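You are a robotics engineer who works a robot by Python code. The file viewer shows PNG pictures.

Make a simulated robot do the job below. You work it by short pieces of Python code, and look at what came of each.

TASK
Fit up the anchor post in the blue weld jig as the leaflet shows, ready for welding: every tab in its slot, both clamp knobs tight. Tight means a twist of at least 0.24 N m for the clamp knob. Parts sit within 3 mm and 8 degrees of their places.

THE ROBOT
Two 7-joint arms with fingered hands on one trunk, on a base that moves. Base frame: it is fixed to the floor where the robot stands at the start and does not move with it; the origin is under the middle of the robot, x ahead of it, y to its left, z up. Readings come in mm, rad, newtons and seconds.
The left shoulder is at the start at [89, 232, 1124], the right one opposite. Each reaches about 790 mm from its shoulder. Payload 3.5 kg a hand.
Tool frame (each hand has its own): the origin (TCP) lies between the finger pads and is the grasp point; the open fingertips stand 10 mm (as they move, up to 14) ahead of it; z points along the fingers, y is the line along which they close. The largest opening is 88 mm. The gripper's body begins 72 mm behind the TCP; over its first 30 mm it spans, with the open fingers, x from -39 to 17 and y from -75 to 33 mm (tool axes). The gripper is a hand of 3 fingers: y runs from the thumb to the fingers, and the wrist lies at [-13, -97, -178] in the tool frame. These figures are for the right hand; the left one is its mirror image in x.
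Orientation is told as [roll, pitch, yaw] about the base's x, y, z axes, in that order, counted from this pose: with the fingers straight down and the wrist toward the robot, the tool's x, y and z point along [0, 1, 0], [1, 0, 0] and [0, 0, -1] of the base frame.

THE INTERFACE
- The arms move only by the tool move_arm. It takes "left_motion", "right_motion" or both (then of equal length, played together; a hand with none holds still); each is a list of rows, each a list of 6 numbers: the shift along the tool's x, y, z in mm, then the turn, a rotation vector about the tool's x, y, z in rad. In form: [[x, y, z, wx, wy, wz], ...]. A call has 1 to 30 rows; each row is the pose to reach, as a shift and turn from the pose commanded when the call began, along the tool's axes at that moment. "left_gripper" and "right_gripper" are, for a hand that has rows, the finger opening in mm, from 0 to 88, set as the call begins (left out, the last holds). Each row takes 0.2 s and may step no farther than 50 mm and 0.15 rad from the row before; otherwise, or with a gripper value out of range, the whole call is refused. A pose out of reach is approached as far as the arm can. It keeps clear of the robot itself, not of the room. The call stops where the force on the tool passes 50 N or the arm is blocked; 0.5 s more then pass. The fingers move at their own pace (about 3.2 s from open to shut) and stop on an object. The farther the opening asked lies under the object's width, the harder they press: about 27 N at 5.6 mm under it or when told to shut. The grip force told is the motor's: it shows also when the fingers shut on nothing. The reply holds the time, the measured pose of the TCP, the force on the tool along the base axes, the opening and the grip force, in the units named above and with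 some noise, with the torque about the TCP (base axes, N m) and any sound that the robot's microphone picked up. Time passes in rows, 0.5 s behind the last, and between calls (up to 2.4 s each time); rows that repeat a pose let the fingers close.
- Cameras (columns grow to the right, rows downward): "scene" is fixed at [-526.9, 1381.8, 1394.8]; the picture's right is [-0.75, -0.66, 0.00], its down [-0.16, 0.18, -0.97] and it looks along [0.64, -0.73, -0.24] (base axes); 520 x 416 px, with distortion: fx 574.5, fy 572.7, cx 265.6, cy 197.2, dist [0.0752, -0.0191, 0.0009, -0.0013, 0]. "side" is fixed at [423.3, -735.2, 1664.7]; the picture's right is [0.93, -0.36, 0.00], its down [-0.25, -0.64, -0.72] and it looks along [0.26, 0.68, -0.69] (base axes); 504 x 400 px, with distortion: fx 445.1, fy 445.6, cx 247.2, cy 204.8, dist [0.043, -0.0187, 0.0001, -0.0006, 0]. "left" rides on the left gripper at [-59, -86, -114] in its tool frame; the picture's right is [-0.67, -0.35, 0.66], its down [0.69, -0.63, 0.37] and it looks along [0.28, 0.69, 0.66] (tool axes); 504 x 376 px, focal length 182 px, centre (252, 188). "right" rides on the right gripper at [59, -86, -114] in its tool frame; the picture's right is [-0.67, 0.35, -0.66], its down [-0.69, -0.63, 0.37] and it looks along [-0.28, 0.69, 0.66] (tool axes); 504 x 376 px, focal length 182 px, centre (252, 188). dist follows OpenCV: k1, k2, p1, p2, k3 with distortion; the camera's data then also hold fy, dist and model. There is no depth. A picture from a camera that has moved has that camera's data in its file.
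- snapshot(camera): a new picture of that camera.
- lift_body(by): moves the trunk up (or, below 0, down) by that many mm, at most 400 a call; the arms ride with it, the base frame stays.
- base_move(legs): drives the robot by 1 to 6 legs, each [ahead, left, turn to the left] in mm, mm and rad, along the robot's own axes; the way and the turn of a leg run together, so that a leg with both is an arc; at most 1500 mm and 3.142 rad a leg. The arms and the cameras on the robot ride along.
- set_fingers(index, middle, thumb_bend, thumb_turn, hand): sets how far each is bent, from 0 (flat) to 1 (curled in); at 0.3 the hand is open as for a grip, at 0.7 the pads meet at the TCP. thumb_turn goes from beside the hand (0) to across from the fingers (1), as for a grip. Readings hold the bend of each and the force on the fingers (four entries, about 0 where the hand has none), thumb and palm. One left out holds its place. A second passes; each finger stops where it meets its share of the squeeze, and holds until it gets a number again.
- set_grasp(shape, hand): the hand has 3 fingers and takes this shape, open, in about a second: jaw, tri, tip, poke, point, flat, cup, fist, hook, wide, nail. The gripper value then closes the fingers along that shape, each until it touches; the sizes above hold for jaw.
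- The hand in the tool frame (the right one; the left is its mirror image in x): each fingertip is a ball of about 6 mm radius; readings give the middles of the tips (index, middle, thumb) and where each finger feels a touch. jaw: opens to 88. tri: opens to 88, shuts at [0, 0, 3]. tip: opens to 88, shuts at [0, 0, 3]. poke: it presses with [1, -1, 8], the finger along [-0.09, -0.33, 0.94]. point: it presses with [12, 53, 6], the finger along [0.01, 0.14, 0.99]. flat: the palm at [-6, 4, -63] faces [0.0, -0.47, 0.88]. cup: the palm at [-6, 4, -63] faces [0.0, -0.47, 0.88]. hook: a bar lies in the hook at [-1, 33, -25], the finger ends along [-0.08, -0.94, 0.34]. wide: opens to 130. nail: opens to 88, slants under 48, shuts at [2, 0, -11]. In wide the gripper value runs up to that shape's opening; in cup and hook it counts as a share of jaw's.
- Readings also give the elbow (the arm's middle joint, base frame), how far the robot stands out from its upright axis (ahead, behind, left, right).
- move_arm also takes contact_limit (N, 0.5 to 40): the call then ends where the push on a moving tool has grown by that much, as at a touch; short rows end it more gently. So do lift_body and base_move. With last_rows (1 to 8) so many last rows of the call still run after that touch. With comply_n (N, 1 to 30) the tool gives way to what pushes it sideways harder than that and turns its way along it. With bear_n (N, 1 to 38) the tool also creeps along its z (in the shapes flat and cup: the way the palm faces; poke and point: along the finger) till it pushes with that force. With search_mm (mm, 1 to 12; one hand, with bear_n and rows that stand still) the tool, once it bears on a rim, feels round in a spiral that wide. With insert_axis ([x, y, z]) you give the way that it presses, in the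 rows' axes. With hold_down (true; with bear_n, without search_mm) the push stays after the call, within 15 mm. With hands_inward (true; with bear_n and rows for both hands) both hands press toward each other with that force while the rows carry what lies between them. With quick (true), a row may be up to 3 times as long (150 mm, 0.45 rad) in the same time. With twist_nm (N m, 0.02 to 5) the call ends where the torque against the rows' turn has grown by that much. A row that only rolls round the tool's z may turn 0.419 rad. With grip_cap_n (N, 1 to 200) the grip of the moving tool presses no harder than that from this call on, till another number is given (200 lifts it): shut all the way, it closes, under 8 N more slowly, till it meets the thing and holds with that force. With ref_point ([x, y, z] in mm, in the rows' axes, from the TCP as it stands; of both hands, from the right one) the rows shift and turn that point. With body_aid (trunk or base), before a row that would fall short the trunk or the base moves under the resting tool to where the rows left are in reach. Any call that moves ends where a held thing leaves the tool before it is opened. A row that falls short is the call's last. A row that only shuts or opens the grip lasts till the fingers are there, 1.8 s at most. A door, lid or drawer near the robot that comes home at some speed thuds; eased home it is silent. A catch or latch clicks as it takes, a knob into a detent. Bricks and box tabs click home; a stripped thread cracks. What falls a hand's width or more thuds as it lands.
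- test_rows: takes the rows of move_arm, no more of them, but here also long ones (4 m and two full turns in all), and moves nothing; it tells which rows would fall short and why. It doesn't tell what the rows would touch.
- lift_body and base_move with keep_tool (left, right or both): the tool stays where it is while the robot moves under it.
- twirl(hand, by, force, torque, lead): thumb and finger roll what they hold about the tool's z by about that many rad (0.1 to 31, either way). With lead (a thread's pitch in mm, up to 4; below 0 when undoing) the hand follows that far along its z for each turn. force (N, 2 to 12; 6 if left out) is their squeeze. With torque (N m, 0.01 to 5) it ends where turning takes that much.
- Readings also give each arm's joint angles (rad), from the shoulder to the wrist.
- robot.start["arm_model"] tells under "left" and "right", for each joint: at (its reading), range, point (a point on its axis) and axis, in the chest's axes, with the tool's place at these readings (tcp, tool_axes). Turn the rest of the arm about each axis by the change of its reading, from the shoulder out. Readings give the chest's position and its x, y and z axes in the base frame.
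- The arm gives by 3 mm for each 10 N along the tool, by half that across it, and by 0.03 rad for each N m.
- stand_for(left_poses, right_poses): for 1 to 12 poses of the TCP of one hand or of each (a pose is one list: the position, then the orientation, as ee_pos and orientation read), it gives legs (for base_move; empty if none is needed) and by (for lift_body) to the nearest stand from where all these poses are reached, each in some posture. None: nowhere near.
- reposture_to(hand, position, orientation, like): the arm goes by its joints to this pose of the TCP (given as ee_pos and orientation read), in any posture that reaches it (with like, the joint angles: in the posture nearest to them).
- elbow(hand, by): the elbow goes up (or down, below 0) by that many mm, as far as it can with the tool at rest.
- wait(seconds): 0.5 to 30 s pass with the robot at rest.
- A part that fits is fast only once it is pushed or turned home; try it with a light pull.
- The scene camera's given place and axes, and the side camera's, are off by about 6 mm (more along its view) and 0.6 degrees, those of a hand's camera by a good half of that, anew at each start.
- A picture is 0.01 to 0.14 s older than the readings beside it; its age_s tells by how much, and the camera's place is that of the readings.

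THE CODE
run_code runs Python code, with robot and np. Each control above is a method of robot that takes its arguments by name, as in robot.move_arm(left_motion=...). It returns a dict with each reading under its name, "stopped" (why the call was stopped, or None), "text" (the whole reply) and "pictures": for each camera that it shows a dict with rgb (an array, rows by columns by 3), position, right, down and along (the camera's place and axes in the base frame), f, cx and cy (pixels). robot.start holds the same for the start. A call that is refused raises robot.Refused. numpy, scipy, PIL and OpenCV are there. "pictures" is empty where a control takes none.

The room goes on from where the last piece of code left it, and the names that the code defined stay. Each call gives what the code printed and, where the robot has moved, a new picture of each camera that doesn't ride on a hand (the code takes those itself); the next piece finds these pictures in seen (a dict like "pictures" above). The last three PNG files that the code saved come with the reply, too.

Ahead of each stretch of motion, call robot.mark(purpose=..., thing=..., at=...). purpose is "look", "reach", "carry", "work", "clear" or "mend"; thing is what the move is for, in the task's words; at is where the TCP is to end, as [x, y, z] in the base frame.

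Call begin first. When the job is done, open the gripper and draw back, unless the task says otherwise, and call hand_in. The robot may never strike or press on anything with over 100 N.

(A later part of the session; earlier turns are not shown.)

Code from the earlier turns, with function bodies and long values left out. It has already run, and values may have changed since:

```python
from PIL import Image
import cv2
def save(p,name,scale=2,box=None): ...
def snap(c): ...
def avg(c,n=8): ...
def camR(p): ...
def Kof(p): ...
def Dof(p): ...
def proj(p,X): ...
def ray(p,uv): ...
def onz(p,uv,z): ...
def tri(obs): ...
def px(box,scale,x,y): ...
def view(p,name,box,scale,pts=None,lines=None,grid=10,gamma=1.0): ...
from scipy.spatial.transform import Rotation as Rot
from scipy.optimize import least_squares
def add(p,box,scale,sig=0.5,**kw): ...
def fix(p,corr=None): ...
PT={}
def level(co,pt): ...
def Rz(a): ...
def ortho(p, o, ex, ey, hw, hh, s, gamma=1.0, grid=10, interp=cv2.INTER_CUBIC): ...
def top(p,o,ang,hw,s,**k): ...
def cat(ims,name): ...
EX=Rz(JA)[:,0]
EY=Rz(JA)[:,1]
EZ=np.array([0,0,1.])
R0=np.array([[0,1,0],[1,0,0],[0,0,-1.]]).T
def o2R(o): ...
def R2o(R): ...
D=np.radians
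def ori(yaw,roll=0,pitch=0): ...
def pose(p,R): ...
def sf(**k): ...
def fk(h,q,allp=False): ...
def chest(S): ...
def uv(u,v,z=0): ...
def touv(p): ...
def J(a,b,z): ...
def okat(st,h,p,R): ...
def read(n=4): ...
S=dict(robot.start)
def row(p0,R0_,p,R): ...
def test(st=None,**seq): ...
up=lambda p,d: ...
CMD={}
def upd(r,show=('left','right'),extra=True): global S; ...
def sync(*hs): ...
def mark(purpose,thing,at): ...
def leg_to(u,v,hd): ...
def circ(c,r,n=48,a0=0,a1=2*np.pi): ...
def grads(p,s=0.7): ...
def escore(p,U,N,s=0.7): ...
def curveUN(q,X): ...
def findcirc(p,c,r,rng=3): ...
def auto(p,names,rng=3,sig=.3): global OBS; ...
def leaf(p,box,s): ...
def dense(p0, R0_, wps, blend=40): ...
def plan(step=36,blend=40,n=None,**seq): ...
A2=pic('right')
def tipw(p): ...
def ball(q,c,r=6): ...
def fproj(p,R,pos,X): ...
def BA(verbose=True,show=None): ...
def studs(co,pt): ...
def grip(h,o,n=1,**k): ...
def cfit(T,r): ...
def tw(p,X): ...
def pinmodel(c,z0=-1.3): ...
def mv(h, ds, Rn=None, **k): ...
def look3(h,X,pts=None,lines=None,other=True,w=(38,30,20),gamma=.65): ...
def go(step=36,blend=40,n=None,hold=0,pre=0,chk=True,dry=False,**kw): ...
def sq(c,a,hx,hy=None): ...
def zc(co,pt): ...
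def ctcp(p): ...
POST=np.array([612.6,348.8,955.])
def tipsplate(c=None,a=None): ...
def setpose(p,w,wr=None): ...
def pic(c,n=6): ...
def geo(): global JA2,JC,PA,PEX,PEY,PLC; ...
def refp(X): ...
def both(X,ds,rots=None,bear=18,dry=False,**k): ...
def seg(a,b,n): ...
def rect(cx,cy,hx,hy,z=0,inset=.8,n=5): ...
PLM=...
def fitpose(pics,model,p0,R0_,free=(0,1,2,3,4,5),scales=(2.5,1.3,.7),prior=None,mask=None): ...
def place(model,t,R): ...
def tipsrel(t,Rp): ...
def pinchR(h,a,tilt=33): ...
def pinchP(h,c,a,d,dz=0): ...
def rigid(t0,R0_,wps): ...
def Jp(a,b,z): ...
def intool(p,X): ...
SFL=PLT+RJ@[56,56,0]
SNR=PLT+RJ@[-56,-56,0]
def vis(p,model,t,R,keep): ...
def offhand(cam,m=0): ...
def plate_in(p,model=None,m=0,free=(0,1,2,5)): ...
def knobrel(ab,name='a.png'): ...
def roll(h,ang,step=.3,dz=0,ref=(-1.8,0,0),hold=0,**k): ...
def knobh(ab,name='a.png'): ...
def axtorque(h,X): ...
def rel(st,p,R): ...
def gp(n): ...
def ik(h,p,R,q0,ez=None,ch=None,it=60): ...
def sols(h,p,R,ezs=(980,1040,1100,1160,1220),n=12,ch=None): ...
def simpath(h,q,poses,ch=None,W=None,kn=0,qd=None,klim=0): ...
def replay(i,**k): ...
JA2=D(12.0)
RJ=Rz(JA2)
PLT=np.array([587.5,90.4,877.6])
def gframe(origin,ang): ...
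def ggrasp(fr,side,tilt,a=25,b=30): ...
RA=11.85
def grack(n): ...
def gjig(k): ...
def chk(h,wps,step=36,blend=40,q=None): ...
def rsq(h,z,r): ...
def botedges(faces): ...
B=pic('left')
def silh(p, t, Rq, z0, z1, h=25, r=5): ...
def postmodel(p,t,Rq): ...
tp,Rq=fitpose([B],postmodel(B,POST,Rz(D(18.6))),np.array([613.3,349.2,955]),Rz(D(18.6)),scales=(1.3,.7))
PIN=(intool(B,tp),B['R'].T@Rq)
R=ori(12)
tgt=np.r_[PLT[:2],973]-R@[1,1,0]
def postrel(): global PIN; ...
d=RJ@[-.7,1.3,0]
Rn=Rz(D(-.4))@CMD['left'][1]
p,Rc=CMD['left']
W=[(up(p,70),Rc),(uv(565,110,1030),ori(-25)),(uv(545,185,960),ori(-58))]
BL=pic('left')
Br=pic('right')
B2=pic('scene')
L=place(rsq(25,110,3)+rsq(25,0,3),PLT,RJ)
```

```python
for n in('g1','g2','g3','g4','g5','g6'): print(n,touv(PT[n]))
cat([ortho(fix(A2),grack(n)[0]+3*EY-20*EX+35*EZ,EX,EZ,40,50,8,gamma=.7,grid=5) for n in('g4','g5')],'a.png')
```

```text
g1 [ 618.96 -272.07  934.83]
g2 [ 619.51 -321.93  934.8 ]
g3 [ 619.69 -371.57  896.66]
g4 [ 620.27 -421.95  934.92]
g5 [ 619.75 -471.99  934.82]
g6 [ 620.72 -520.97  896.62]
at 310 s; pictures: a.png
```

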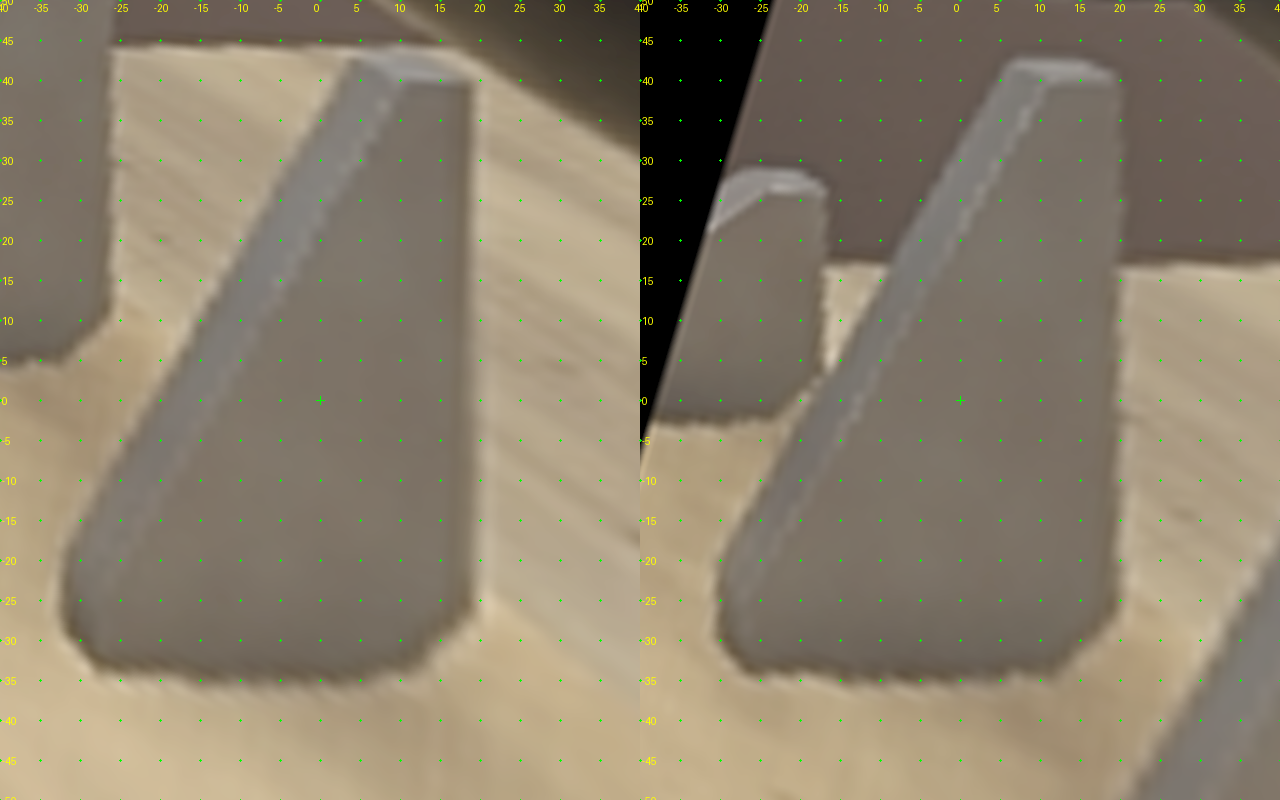

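```python
def grack(n): return gframe(np.r_[(PT[n]+4.7*EX)[:2],860.2],RA)
GO=np.array([(0,8),(0,74.5),(-10,74.5),(-46,10),(-46,0),(-8,0)],float)
def prism(O,hy,c,step=1.5,ins=1.0):
    n=len(O);vs=[];cen=O.mean(0)
    for i in range(n):
        a,b=O[i],O[(i+1)%n];nr=np.array([b[1]-a[1],a[0]-b[0]]);nr*=np.sign(nr@(a-cen));vs.append(nr@(c[[0,2]]-a)>0)
    out=[]
    def e(A,B_):
        A,B_=np.array(A),np.array(B_);L=np.linalg.norm(B_-A);d=(B_-A)/L;i_=min(ins,L/4);out.append(seg(A+i_*d,B_-i_*d,max(3,int(L/step))))
    for i in range(n):
        a,b=O[i],O[(i+1)%n]
        for s in(1,-1):
            if vs[i] or s*c[1]>hy: e([a[0],s*hy,a[1]],[b[0],s*hy,b[1]])
        if vs[i] or vs[i-1]: e([a[0],-hy,a[1]],[a[0],hy,a[1]])
    return out
def clipm(p,model,t,R,keep):
    q=fix(p);out=[]
    for c in model:
        ok=np.array([keep(u) for u in proj(q,c@R.T+t)]);i=0
        while i<len(c):
            j=i
            while j<len(c) and ok[j]: j+=1
            if j-i>=2: out.append(c[i:j])
            i=j+1
    return out
def handmask(p):
    m=np.zeros((376,504),np.uint8);q=fix(p);T=proj(q,ctcp(p)+p['tips']@p['R'].T)
    cv2.fillPoly(m,[np.array([[258,238],[265,212],[283,194],[300,186],[303,155],[320,147],[504,175],[504,376],[395,376],[395,270],[330,235],[283,272],[262,274],[252,260]])],1)
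    for u,b,w in((T[0],(272,180),17),(T[1],(285,190),16),(T[2],(258,252),26)): cv2.line(m,tuple(int(round(x)) for x in u),b,1,w)
    cv2.line(m,(272,180),(305,165),1,22)
    return lambda u: 2<u[0]<501 and 2<u[1]<373 and not m[int(round(u[1])),int(round(u[0]))]
def gusfit(p,fr,free=(0,1,2,3,4,5),extra=lambda u:True,others=(),scales=(1.3,.7)):
    o,Rg=fr;hm=handmask(p);md={id(p):clipm(p,prism(GO,3,Rg.T@(fix(p)['position']-o)),o,Rg,lambda u:hm(u) and extra(u))}
    t,Rf=fitpose([p],md,o,Rg,free=free,scales=scales);return t,Rf,md[id(p)]
fr=grack('g1');gp_,gR=ggrasp(fr,1,18)
mark('reach','first gusset',gp_)
go(right=[(up(gp_,50)-10*EX,gR),(gp_,gR)],step=18,right_gripper=22,hold=1)
B=pic('right');t,Rf,md=gusfit(B,fr,free=(0,1,5));print(Rf.T@(ctcp(B)-t))
view(fix(B),'a.png',(170,160,310,290),7,gamma=.7,lines=place(md,t,Rf))
```

```text
t 311.5 stopped: None {"right joints allow a turn about the tool's z of": [0.524, -4.189]}
  right [ 640.5 -140.6  889.5] [-18.22  -0.29 101.7 ] F [-0.3, 0.6, -0.2] T [0.0, -0.01, -0.03] open 20.4 g 0.0
    tips [[5.3, 16.8, 3.1], [-8.9, 17.9, 3.7], [-0.3, -16.7, 3.3]] ff [0.0, 0.0, 0.1, 0.0, 0.0, 0.0] q [1.145, 1.499, -0.796, 2.119, -1.578, 1.037, 2.019]
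   err right [-1.39  2.16 -0.7 ] [ 0.33 -0.16 -0.15]
fit [ 667.84 -140.75  860.2 ] [0.   0.   9.29] score 8.14
[-26.51   4.5   30.09]
at 312 s; pictures: scene, side, a.png
```

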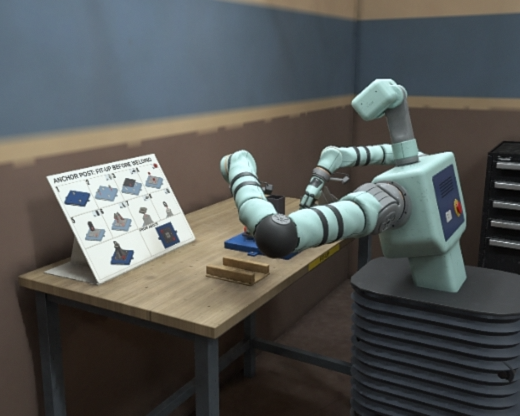

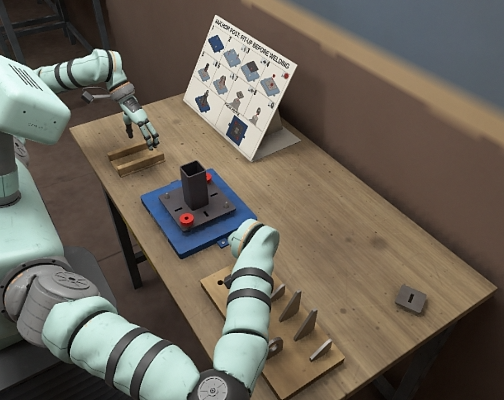

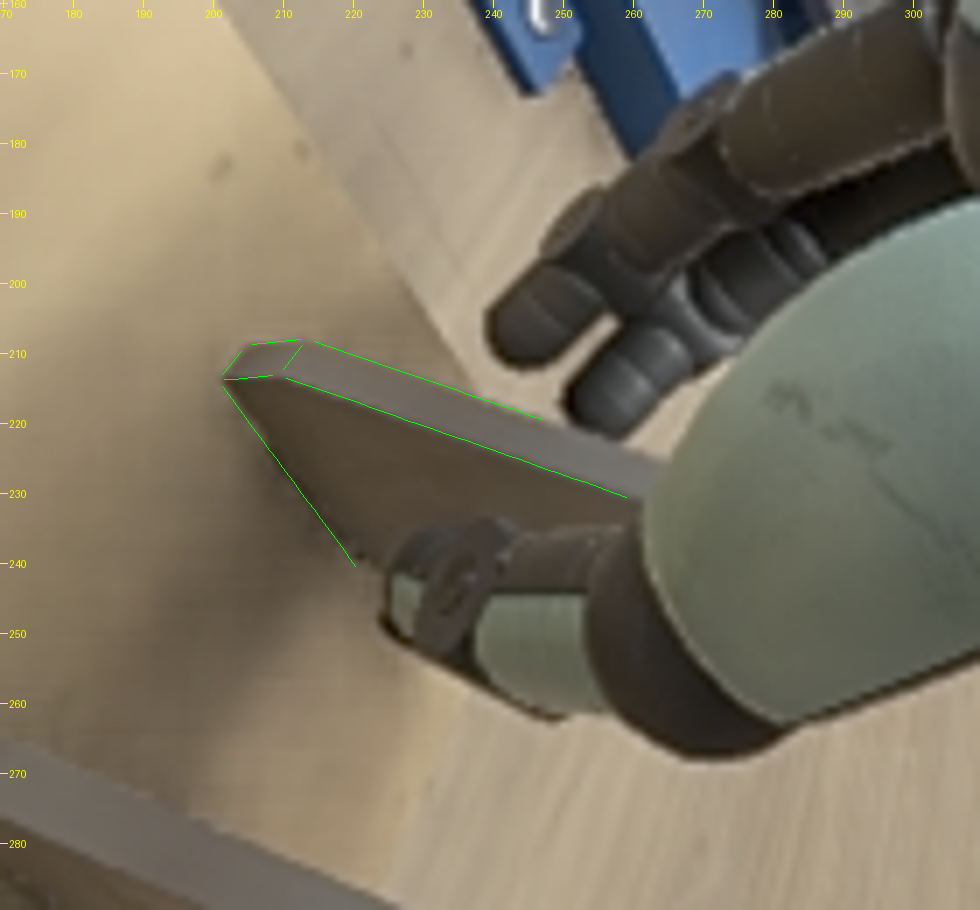

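```python
t,Rf,md=gusfit(B,fr,free=(0,1));print(Rf.T@(ctcp(B)-t))
d=1.3*EX-2.4*EY
r=mv('right',[d]*5,right_gripper=0,grip_cap_n=18)
B=pic('right');t,Rf,md=gusfit(B,fr,free=(0,1));print(Rf.T@(ctcp(B)-t))
G0=B;GIN=(intool(B,t),B['R'].T@Rf)
view(fix(B),'a.png',(170,160,310,290),7,gamma=.7,lines=place(md,t,Rf))
```

```text
fit [ 667.21 -139.43  860.2 ] [ 0.    0.   11.85] score 7.79
[-25.94   4.26  30.09]
t 313.2 stopped: None {'left_mean force': [-0.01, -0.29, 0.02], 'right_mean force': [0.06, 0.28, 0.36], 'right_touch': [[8.8, 1.0, 3.2], [-8.4, 2.7, 4.0], [1.3, -4.0, 1.1]], "right joints allow a turn about the tool's z of": [0.524, -4.189]}
  right [ 644.9 -142.5  888.5] [-18.22  -0.29 101.7 ] F [0.8, 1.5, 0.8] T [0.05, 0.0, -0.04] open 1.4 g 17.8
    tips [[9.7, 4.1, 3.3], [-10.0, 6.3, 3.0], [0.4, -8.0, 1.8]] ff [12.1, 7.0, 0.1, 0.0, 17.5, 0.0] q [1.147, 1.496, -0.796, 2.103, -1.573, 1.04, 2.004]
fit [ 664.08 -139.    860.2 ] [ 0.    0.   11.85] score 4.12
[-18.77   1.03  28.85]
at 313 s; pictures: scene, side, a.png
```

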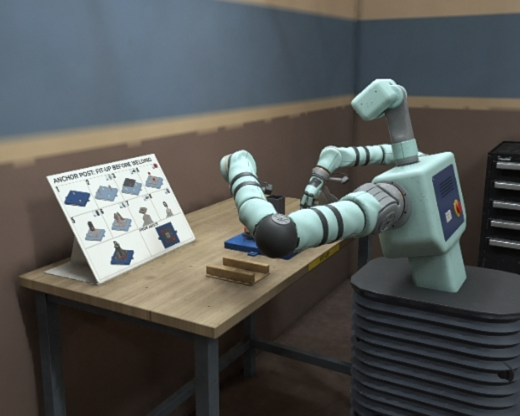

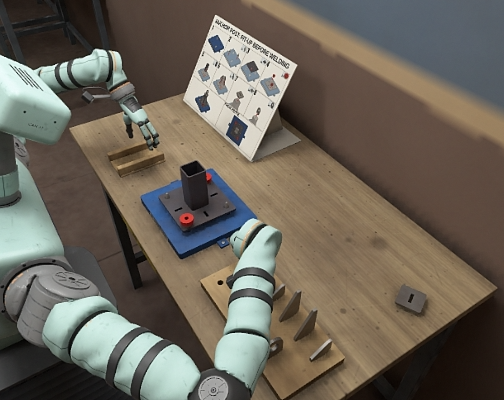

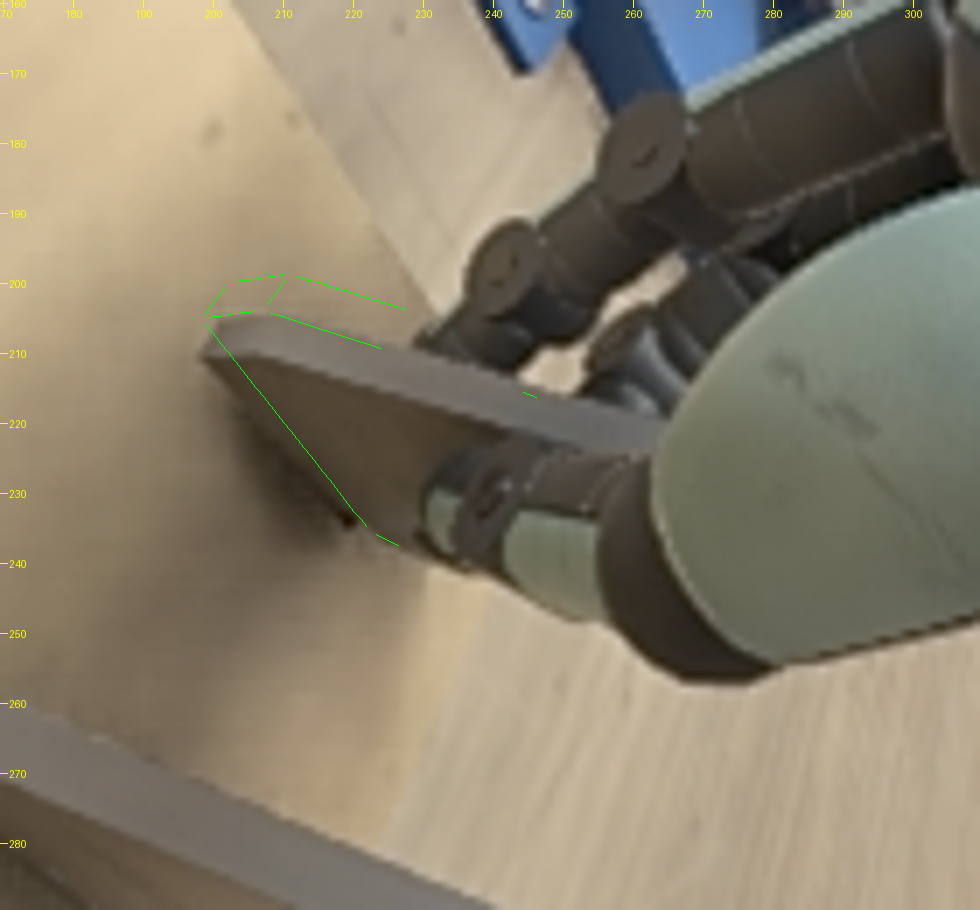

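```python
import io,contextlib
def mscore(p,md,t,R,s=.7):
    q=fix(p);X=np.concatenate(md)@R.T+t;T=np.concatenate([np.gradient(c,axis=0) for c in md])@R.T
    U=proj(q,X);V=proj(q,X+.01*T)-U;V/=np.linalg.norm(V,axis=1)[:,None];return escore(p,U,np.c_[-V[:,1],V[:,0]],s)
def coarse(p,md,t,R,r=5,st=1.):
    g=np.arange(-r,r+.1,st);return max(((mscore(p,md,t+[a,b,0],R,1.0),a,b) for a in g for b in g))[1:]
def gusfit(p,fr,free=(0,1,2,3,4,5),extra=lambda u:True,r=5,O=None):
    o,Rg=fr;hm=handmask(p);O=GO if O is None else O
    mk=lambda o: clipm(p,prism(O,3,Rg.T@(fix(p)['position']-o)),o,Rg,lambda u:hm(u) and extra(u))
    o=o+[*coarse(p,mk(o),o,Rg,r),0];md=mk(o)
    t,Rf=fitpose([p],md,o,Rg,free=free,scales=(1.,.7));return t,Rf,md
t,Rf,md=gusfit(G0,fr,free=(0,1));print(Rf.T@(ctcp(G0)-t));GIN=(intool(G0,t),G0['R'].T@Rf)
def hand_for(fr,d=(0,0,0)):
    o,Rg=fr;R=Rg@GIN[1].T;return o+Rg@np.array(d,float)-R@GIN[0],R
p,Rc=CMD['right'];fj=gjig(0)
mark('carry','first gusset',hand_for(fj)[0])
W=[(up(p,62),Rc),hand_for(fj,(-22,-60,52)),hand_for(fj,(-16,0,42)),hand_for(fj,(-5,0,12))]
chk('right',W,26,24)
go(right=W,step=26,blend=24,hold=1)
B=pic('right');BL=pic('left')
fr2=(ctcp(B)+B['R']@GIN[0],B['R']@GIN[1])
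view(fix(B),'a.png',(170,160,310,290),7,gamma=.6,lines=place(prism(GO,3,fr2[1].T@(fix(B)['position']-fr2[0])),*fr2))
view(fix(BL),'b.png',(215,70,305,150),11,gamma=.6,lines=place(prism(GO,3,fr2[1].T@(fix(BL)['position']-fr2[0])),*fr2))
view(fix(B),'c.png',(180,190,260,260),12,gamma=.6)
```

```text
fit [ 667.63 -141.57  860.2 ] [ 0.    0.   11.85] score 6.16
[-21.71   4.28  28.85]
right 16 rows; elbow z min 1055.0 end [ 505. -411. 1055.] q [ 1.65  0.81 -1.08  2.17 -2.25  1.28  2.89] err 0.0
t 317.4 stopped: None {'right_touch': [[5.0, 3.7, 3.2], [-10.1, 2.3, 3.4], [-0.5, -3.7, 3.6]], "right joints allow a turn about the tool's z of": [0.349, -6.283]}
  right [534.   82.5 919.2] [-18.16   0.   102.04] F [0.0, 0.6, -0.6] T [-0.01, -0.01, 0.01] open 0.3 g 17.7
    tips [[4.7, 5.5, 4.0], [-9.5, 5.3, 3.4], [1.4, -6.7, 1.5]] ff [11.1, 5.6, 0.0, 0.0, 16.9, 0.0] q [1.653, 0.817, -1.079, 2.178, -2.248, 1.29, 2.883]
   err right [-2.03 -1.33  0.75] [-0.29 -0.    0.19]
at 317 s; pictures: scene, side, a.png, b.png, c.png
```

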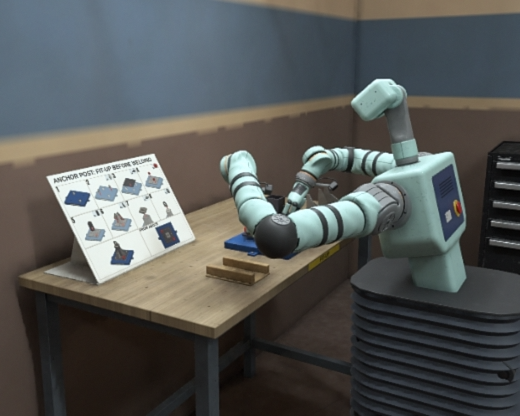

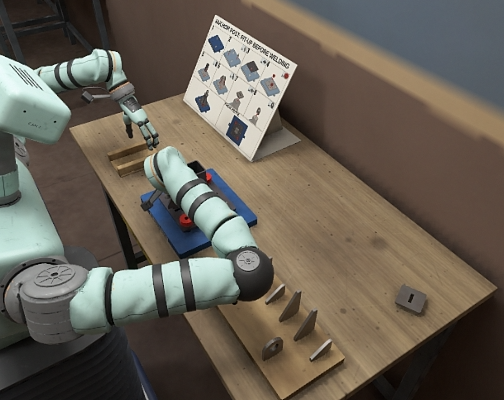

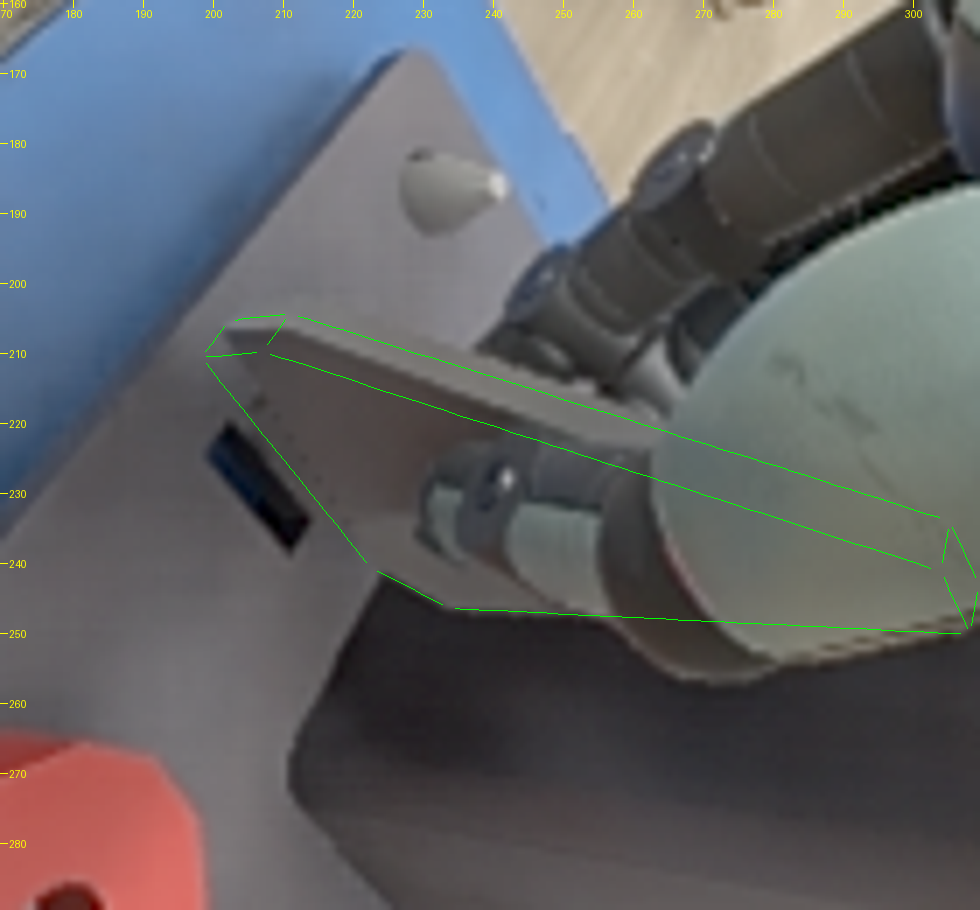

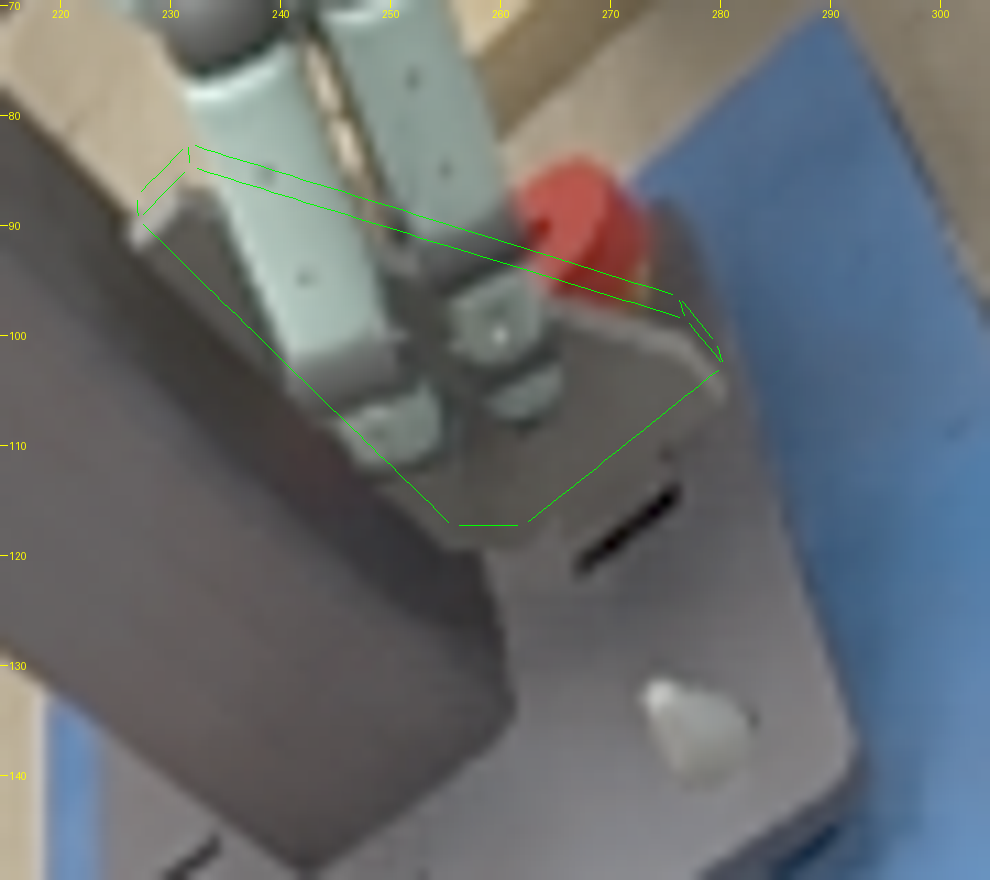

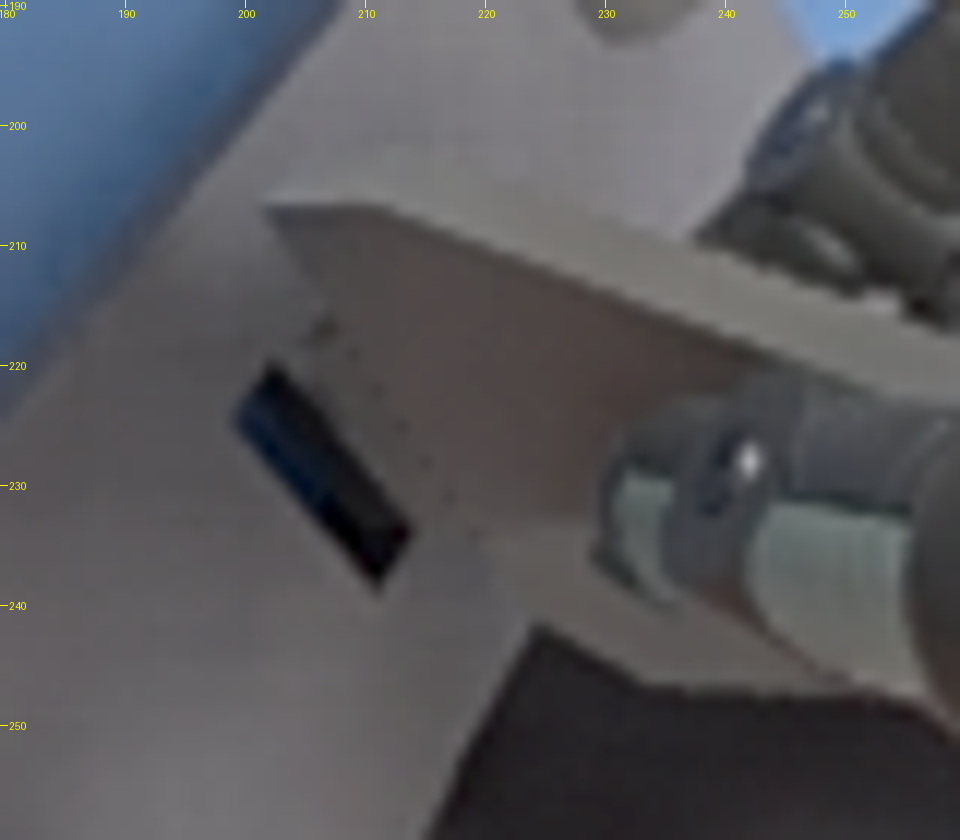

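```python
def hullmask(p,pts,m=1.5):
    hull=cv2.convexHull(proj(fix(p),pts).astype(np.float32));return lambda u:cv2.pointPolygonTest(hull,(float(u[0]),float(u[1])),True)<-m
def gpts(fr,O=None,hy=3):
    O=GO if O is None else O;return np.array([[x,s*hy,z] for x,z in O for s in(1,-1)])@fr[1].T+fr[0]
PLACED=[]
def rhandpts(): return S['right_ee_pos']+np.array([[x,y,z] for x,y,z in[(12,14,10),(-16,14,10),(12,-14,10),(-8,-14,10),(15,38,-22),(-19,38,-22),(12,-36,-25),(-8,-36,-25),(20,35,-70),(-30,35,-70),(25,-75,-100),(-40,-75,-100)]])@S['right_R'].T
def register(p,held=None):
    q=fix(p);c=RJ.T@(q['position']-PLT)
    ms=[handmask(p)] if p['cam']=='right' else [offhand('left'),hullmask(p,rhandpts())]
    if held is not None: ms.append(hullmask(p,held,2))
    ms+=[hullmask(p,gpts(f)) for f in PLACED]
    pm=hullmask(p,np.concatenate(place(rsq(25,0,0)+rsq(25,110,0),PLT,RJ)))
    km=[hullmask(p,np.r_[circ(up(s,20),16.5),circ(s,13)]) for s in(SFL,SNR)]
    flat=PLM[4:8]+PLM[8:12]+PLM[20:28]
    md=clipm(p,flat*2+[seg([s*75,-68,0],[s*75,68,0],30) for s in(1,-1)]+[seg([-68,s*75,0],[68,s*75,0],30) for s in(1,-1)],PLT,RJ,lambda u:all(m(u) for m in ms+km+[pm]))
    md+=clipm(p,[circ([56,56,19.8],5,16),circ([-56,-56,19.8],5,16)],PLT,RJ,lambda u:all(m(u) for m in ms+[pm]))
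    pe=silh(p,PLT,RJ,3,107)+(rsq(22,110,4) if c[2]>125 else [])
    for f in range(4):
        M=Rz(f*np.pi/2)
        if (M.T@c)[0]>30: pe.append(seg([25,-19,0],[25,19,0],16)@M.T)
    md+=clipm(p,pe,PLT,RJ,lambda u:all(m(u) for m in ms))
    with contextlib.redirect_stdout(io.StringIO()): t,Rp=fitpose([p],md,PLT+[*coarse(p,md,PLT,RJ,3),0],RJ,free=(0,1,2),scales=(1.,.7))
    print('reg',p['cam'],t-PLT);p['shift']=PLT-t;p['position']=p['position']+PLT-t;p['md']=place(md,PLT,RJ);return p
TAB=np.array([(-16,0),(-17,-5),(-35,-5),(-36,0)],float)
def gusrel(k,useleft=True,r=4,free=(0,1,2,3,4,5)):
    global GIN,B,BL
    B=pic('right',8);BL=pic('left',8);fr=(ctcp(B)+B['R']@GIN[0],B['R']@GIN[1]);held=np.r_[gpts(fr),gpts(fr,TAB)]
    register(B,held);register(BL,held);o,Rg=ctcp(B)+B['R']@GIN[0],B['R']@GIN[1]
    fj=gjig(k);post=np.concatenate(place(rsq(25,0,0)+rsq(25,110,0),PLT,RJ));ps=[B,BL] if useleft else [B]
    def free_of_post(p,X):
        c=RJ.T@(fix(p)['position']-PLT);x=RJ.T@(X-PLT);P=x+np.linspace(.01,1,200)[:,None]*(c-x);return not((np.abs(P[:,:2]).max(1)<25.5)&(P[:,2]<111)).any()
    def mk(p,o):
        hm=handmask(p) if p is B else hullmask(p,rhandpts(),0);m=prism(GO,3,Rg.T@(fix(p)['position']-o));m2=[]
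        for c in m:
            if abs(c[:,2]).max()<.01 and np.ptp(c[:,0])>10: m2+=[c[c[:,0]<-37],c[c[:,0]>-15]]
            else: m2.append(c)
        m2=[c[[free_of_post(p,Rg@x+o) for x in c]] for c in m2]
        return clipm(p,[c for c in m2 if len(c)>1],o,Rg,hm)
    mds={id(p):mk(p,o) for p in ps};g=np.arange(-r,r+.1,1.)
    a,b=max((sum(mscore(p,mds[id(p)],o+[a,b,0],Rg,1.) for p in ps),a,b) for a in g for b in g)[1:];o=o+[a,b,0];mds={id(p):mk(p,o) for p in ps}
    t,Rf=fitpose(ps,mds,o,Rg,free=free,scales=(1.2,.7,.7));GIN=(intool(B,t),B['R'].T@Rf)
    off=fj[1].T@(t+Rf@[-26,0,0]-fj[0])+[26,0,0];rv=np.degrees(Rot.from_matrix(fj[1].T@Rf).as_rotvec())
    print('tab root rel. slot (to post, side, up)',off,'turn',rv,'| tcp in gusset',Rf.T@(ctcp(B)-t),'touch y',[round((GIN[1].T@(x-GIN[0]))[1],1) for x in S.get('right_touch',[]) if x])
    ims=[]
    for p,w in((B,55),(BL,40)):
        u=proj(fix(p),t+Rf@[-22,0,18])[0].astype(int);box=(u[0]-w,u[1]-w,u[0]+w,u[1]+w)
        view(fix(p),'/tmp/1.jpg',box,430/w,gamma=.6,lines=place(mds.get(id(p),[]),t,Rf)+p['md']);ims.append(Image.open('/tmp/1.jpg').copy())
    cat(ims,'a.png');return off,rv
off,rv=gusrel(0)
```

```text
reg right [-0.7  -0.78 -0.04]
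reg left [ 0.33  0.5  -0.57]
fit [555.6   89.77 891.28] [ 3.24  0.75 14.8 ] score 6.99
tab root rel. slot (to post, side, up) [-6.3   4.75 14.02] turn [3.22 0.83 2.78] | tcp in gusset [-21.79   0.99  27.95] touch y [np.float64(4.6), np.float64(2.8), np.float64(-3.0)]
at 317 s; pictures: a.png
```

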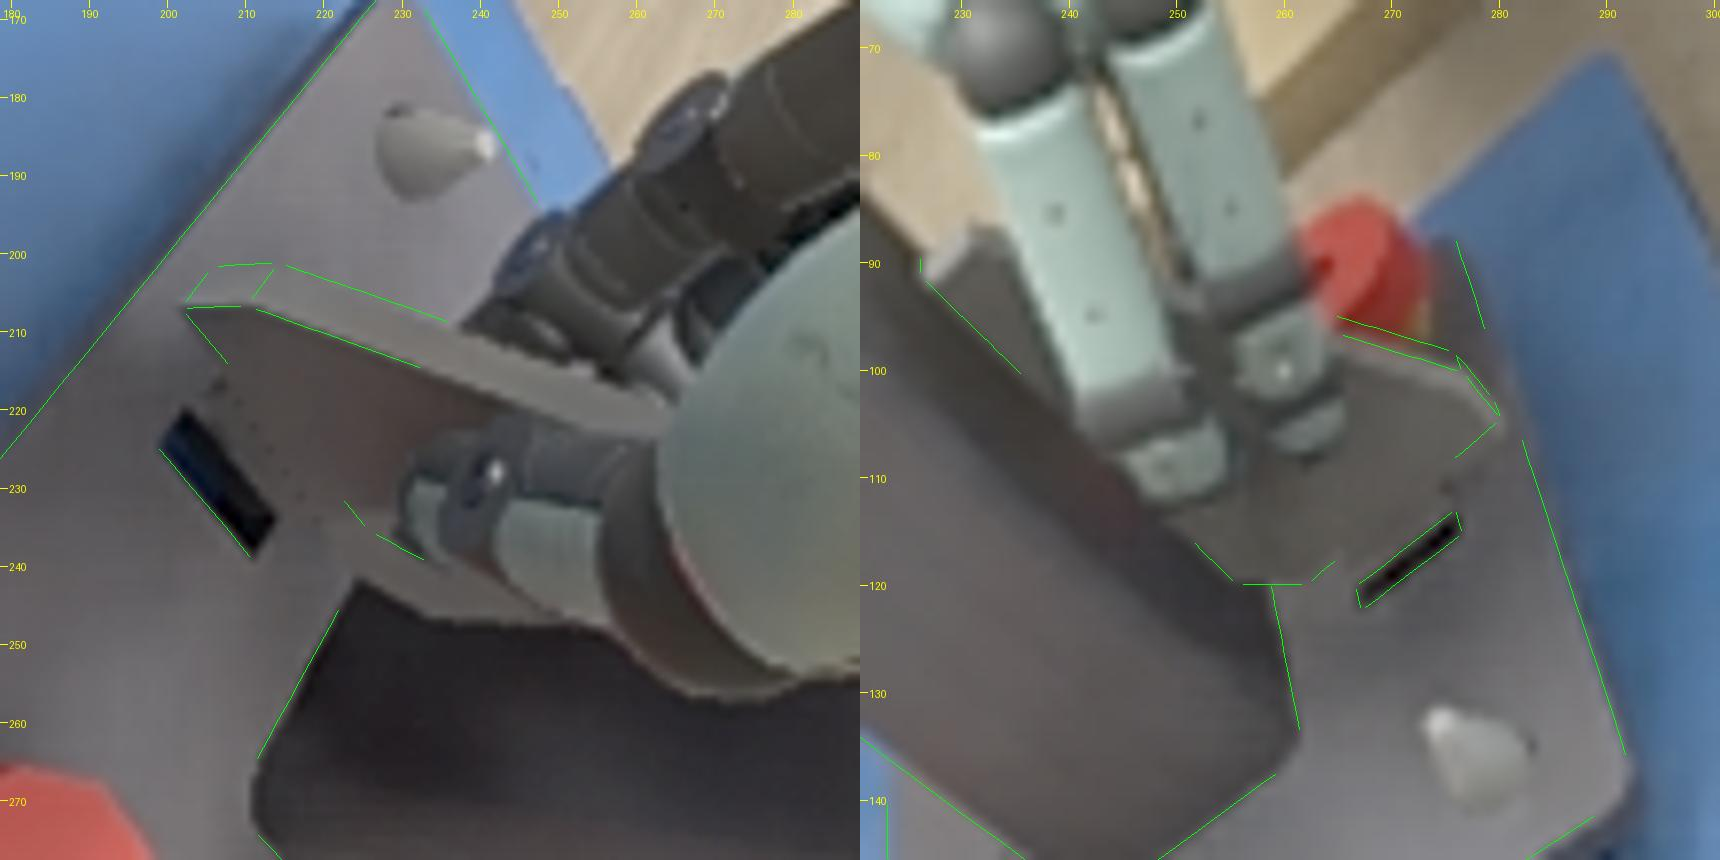

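```python
def ptfit(obs,lines,fr,touch=True,hy=3):
    o,Rg=fr;tc=ctcp(B)
    def ps(x): R=cv2.Rodrigues(x[3:])[0];return tc+R@(o-tc)+x[:3],R@Rg
    def res(x):
        t,R=ps(x);r=[]
        for p,X,u in obs: r+=list((proj(fix(p),t+R@np.array(X,float))[0]-u)/.5)
        for p,A,C,u in lines:
            a,c=proj(fix(p),np.array([A,C],float)@R.T+t);d=(c-a)/np.linalg.norm(c-a);w=np.array(u)-a;r.append((d[0]*w[1]-d[1]*w[0])/.4)
        if touch:
            for xx,s in zip(S['right_touch'],(1,1,-1)):
                if xx: r.append(((R.T@(tc+B['R']@xx-t))[1]-s*hy*np.sign((R.T@B['R'])[1,1]))/1.2)
        return np.r_[r,x[:3]/5,x[3:]/.1]
    s=least_squares(res,np.zeros(6));print('res',s.fun[:-6].round(1));return ps(s.x)
def report(k,t,Rf):
    global GIN
    fj=gjig(k);GIN=(intool(B,t),B['R'].T@Rf);off=fj[1].T@(t+Rf@[-26,0,0]-fj[0])+[26,0,0];rv=np.degrees(Rot.from_matrix(fj[1].T@Rf).as_rotvec())
    print('tab root rel. slot (to post, side, up)',off,'turn',rv,'| tcp in gusset',Rf.T@(ctcp(B)-t));return off,rv
t,Rf=ptfit([(B,(-46,-3,0),(201.5,206.9)),(B,(-46,-3,10),(210.8,206.5)),(B,(-8,-3,0),(224.3,241.4)),(B,(0,-3,8),(233.3,246.7)),(BL,(0,3,74.5),(227.1,92.1)),(BL,(-46,3,0),(280.2,106.2)),(BL,(-46,3,10),(276.2,101.9)),(BL,(-8,3,0),(261.8,119.3)),(BL,(0,3,8),(255.5,119.4))],[(B,(0,-3,8),(0,-3,70),(248.7,247.6)),(B,(-46,-3,10),(-10,-3,74.5),(239.5,218.3))],fr2)
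off,rv=report(0,t,Rf)
def show2(t,Rf,Os=None,c=(-22,0,18),hy=3,ws=(45,36)):
    ims=[]
    for p,w in zip((B,BL),ws):
        u=proj(fix(p),t+Rf@np.array(c,float))[0].astype(int);box=(u[0]-w,u[1]-w,u[0]+w,u[1]+w);cc=Rf.T@(fix(p)['position']-t)
        view(fix(p),'/tmp/1.jpg',box,430/w,gamma=.6,lines=place(sum([prism(O,hy,cc) for O in (Os or (GO,TAB))],[]),t,Rf)+p.get('md',[]));ims.append(Image.open('/tmp/1.jpg').copy())
    cat(ims,'a.png')
show2(t,Rf)
```

```text
res [ 0.6  1.4 -0.7  0.5 -2.5 -2.4  0.9  0.  -1.6 -0.1 -0.7  0.4  0.3  0.7 -0.5  0.6 -0.9 -0.  -0.2  1.6  1.9  1.8  1.1]
tab root rel. slot (to post, side, up) [-4.69  2.79 12.41] turn [ 0.17  0.46 -5.  ] | tcp in gusset [-23.41   1.92  29.53]
at 317 s; pictures: a.png
```

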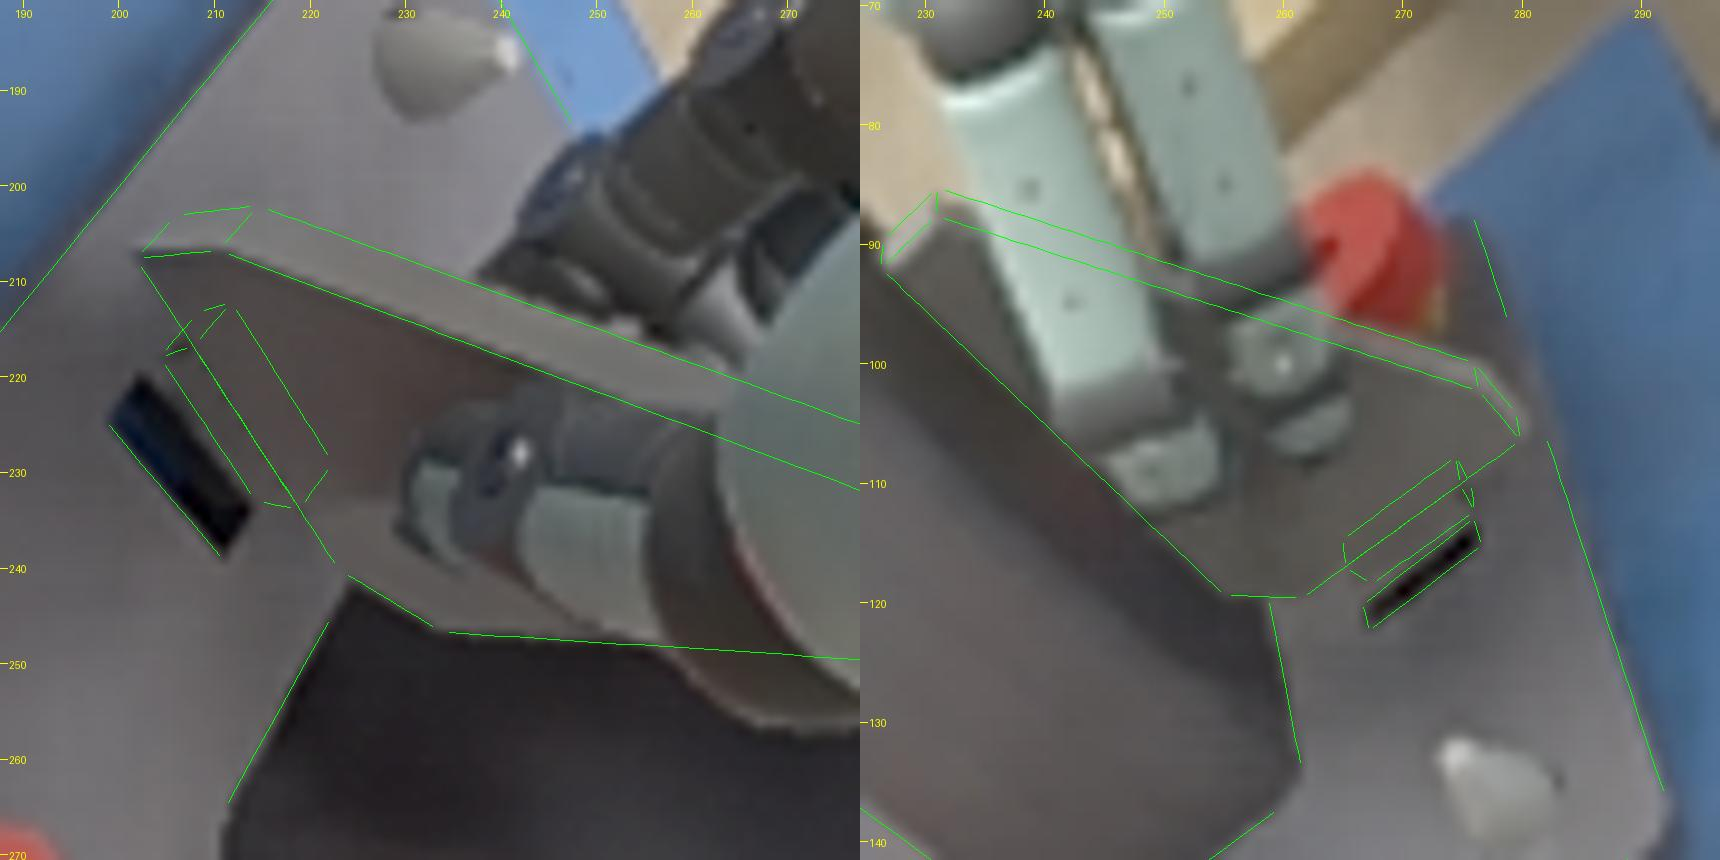

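```python
GO=np.array([(0,7),(0,74.5),(-10,74.5),(-46,10),(-46,0),(-7,0)],float)
t,Rf=ptfit([(B,(-46,-3,0),(201.5,206.9)),(B,(-46,-3,10),(210.8,206.5)),(B,(-7,-3,0),(224.3,241.4)),(B,(0,-3,7),(233.3,246.7)),(BL,(0,3,74.5),(227.1,92.1)),(BL,(-46,3,0),(280.2,106.2)),(BL,(-46,3,10),(276.2,101.9)),(BL,(-7,3,0),(261.8,119.3)),(BL,(0,3,7),(255.5,119.4))],[(B,(0,-3,8),(0,-3,70),(248.7,247.6)),(B,(-46,-3,10),(-10,-3,74.5),(239.5,218.3))],fr2,touch=False)
off,rv=report(0,t,Rf)
def align(t,Rf,fj,ds,ref=(-26,0,0),gain=1.,**k):
    # move the held part (pose t,Rf as seen) so that its ref point goes to the target frame's ref + d
    ref=np.array(ref,float);X=t+Rf@ref;dR=Rot.from_rotvec(gain*Rot.from_matrix(fj[1]@Rf.T).as_rotvec()).as_matrix();p,Rc=CMD['right'];tc=ctcp(B);rows=[]
    for d in ds: rows.append(row(p,Rc,p+(fj[0]+fj[1]@(ref+np.array(d,float))+dR@(tc-X)-tc),dR@Rc))
    r=upd(robot.move_arm(right_motion=rows,**k),show=['right']);sync('right');return r
align(t,Rf,gjig(0),[(-2.5,1,10),(-1,0,8),(-1,0,8)],contact_limit=4)
_hm=handmask
def handmask(p):
    m=np.zeros((376,504),np.uint8);q=fix(p);T=proj(q,ctcp(p)+p['tips']@p['R'].T);k=np.clip((T[2][1]-230)/25,0,1)
    cv2.fillPoly(m,[np.array([[259,235],[265,212],[283,192],[300,184],[303,155],[320,147],[504,175],[504,376],[395,376],[395,270],[330,235],[283,int(258+16*k)],[264,int(259+16*k)],[254,int(248+14*k)]])],1)
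    for u,b,w in((T[0],(272,180),16),(T[1],(285,190),15),(T[2],(260,int(236+22*k)),21)): cv2.line(m,tuple(int(round(x)) for x in u),b,1,w)
    cv2.line(m,(272,180),(305,165),1,22)
    return lambda u: 2<u[0]<501 and 2<u[1]<373 and not m[int(round(u[1])),int(round(u[0]))]
off,rv=gusrel(0,r=1)
```

```text
res [ 0.5  1.2 -0.8  0.5 -1.4 -1.2 -0.7 -0.4 -1.7 -1.  -0.7 -0.2  0.2  0.  -1.4  0.9 -0.1  0.3 -0.3  1.2]
tab root rel. slot (to post, side, up) [-4.93  2.73 12.69] turn [ 0.65  0.54 -4.78] | tcp in gusset [-23.21   2.24  29.25]
t 318.3 stopped: None {'right_touch': [[5.3, 2.6, 3.1], [-9.9, 1.5, 2.6], [0.2, -3.7, 3.1]], "right joints allow a turn about the tool's z of": [0.349, -6.283]}
  right [538.5  82.5 914.4] [-18.45   0.97 106.74] F [-0.3, 0.2, -1.5] T [-0.01, -0.02, -0.02] open 0.3 g 17.9
    tips [[4.7, 5.5, 4.0], [-9.5, 5.3, 3.4], [1.4, -6.7, 1.5]] ff [11.3, 5.7, 0.0, 0.1, 16.8, 0.0] q [1.641, 0.822, -1.084, 2.145, -2.176, 1.255, 2.754]
reg right [ 0.37 -0.15 -0.71]
reg left [ 0.29  0.39 -0.45]
fit [561.58  84.96 886.38] [-1.68  0.84 12.38] score 8.15
tab root rel. slot (to post, side, up) [-1.48 -0.1   9.16] turn [-1.69  0.84  0.4 ] | tcp in gusset [-23.17   1.94  28.56] touch y [np.float64(4.3), np.float64(4.2), np.float64(-1.7)]
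at 318 s; pictures: scene, side, a.png
```

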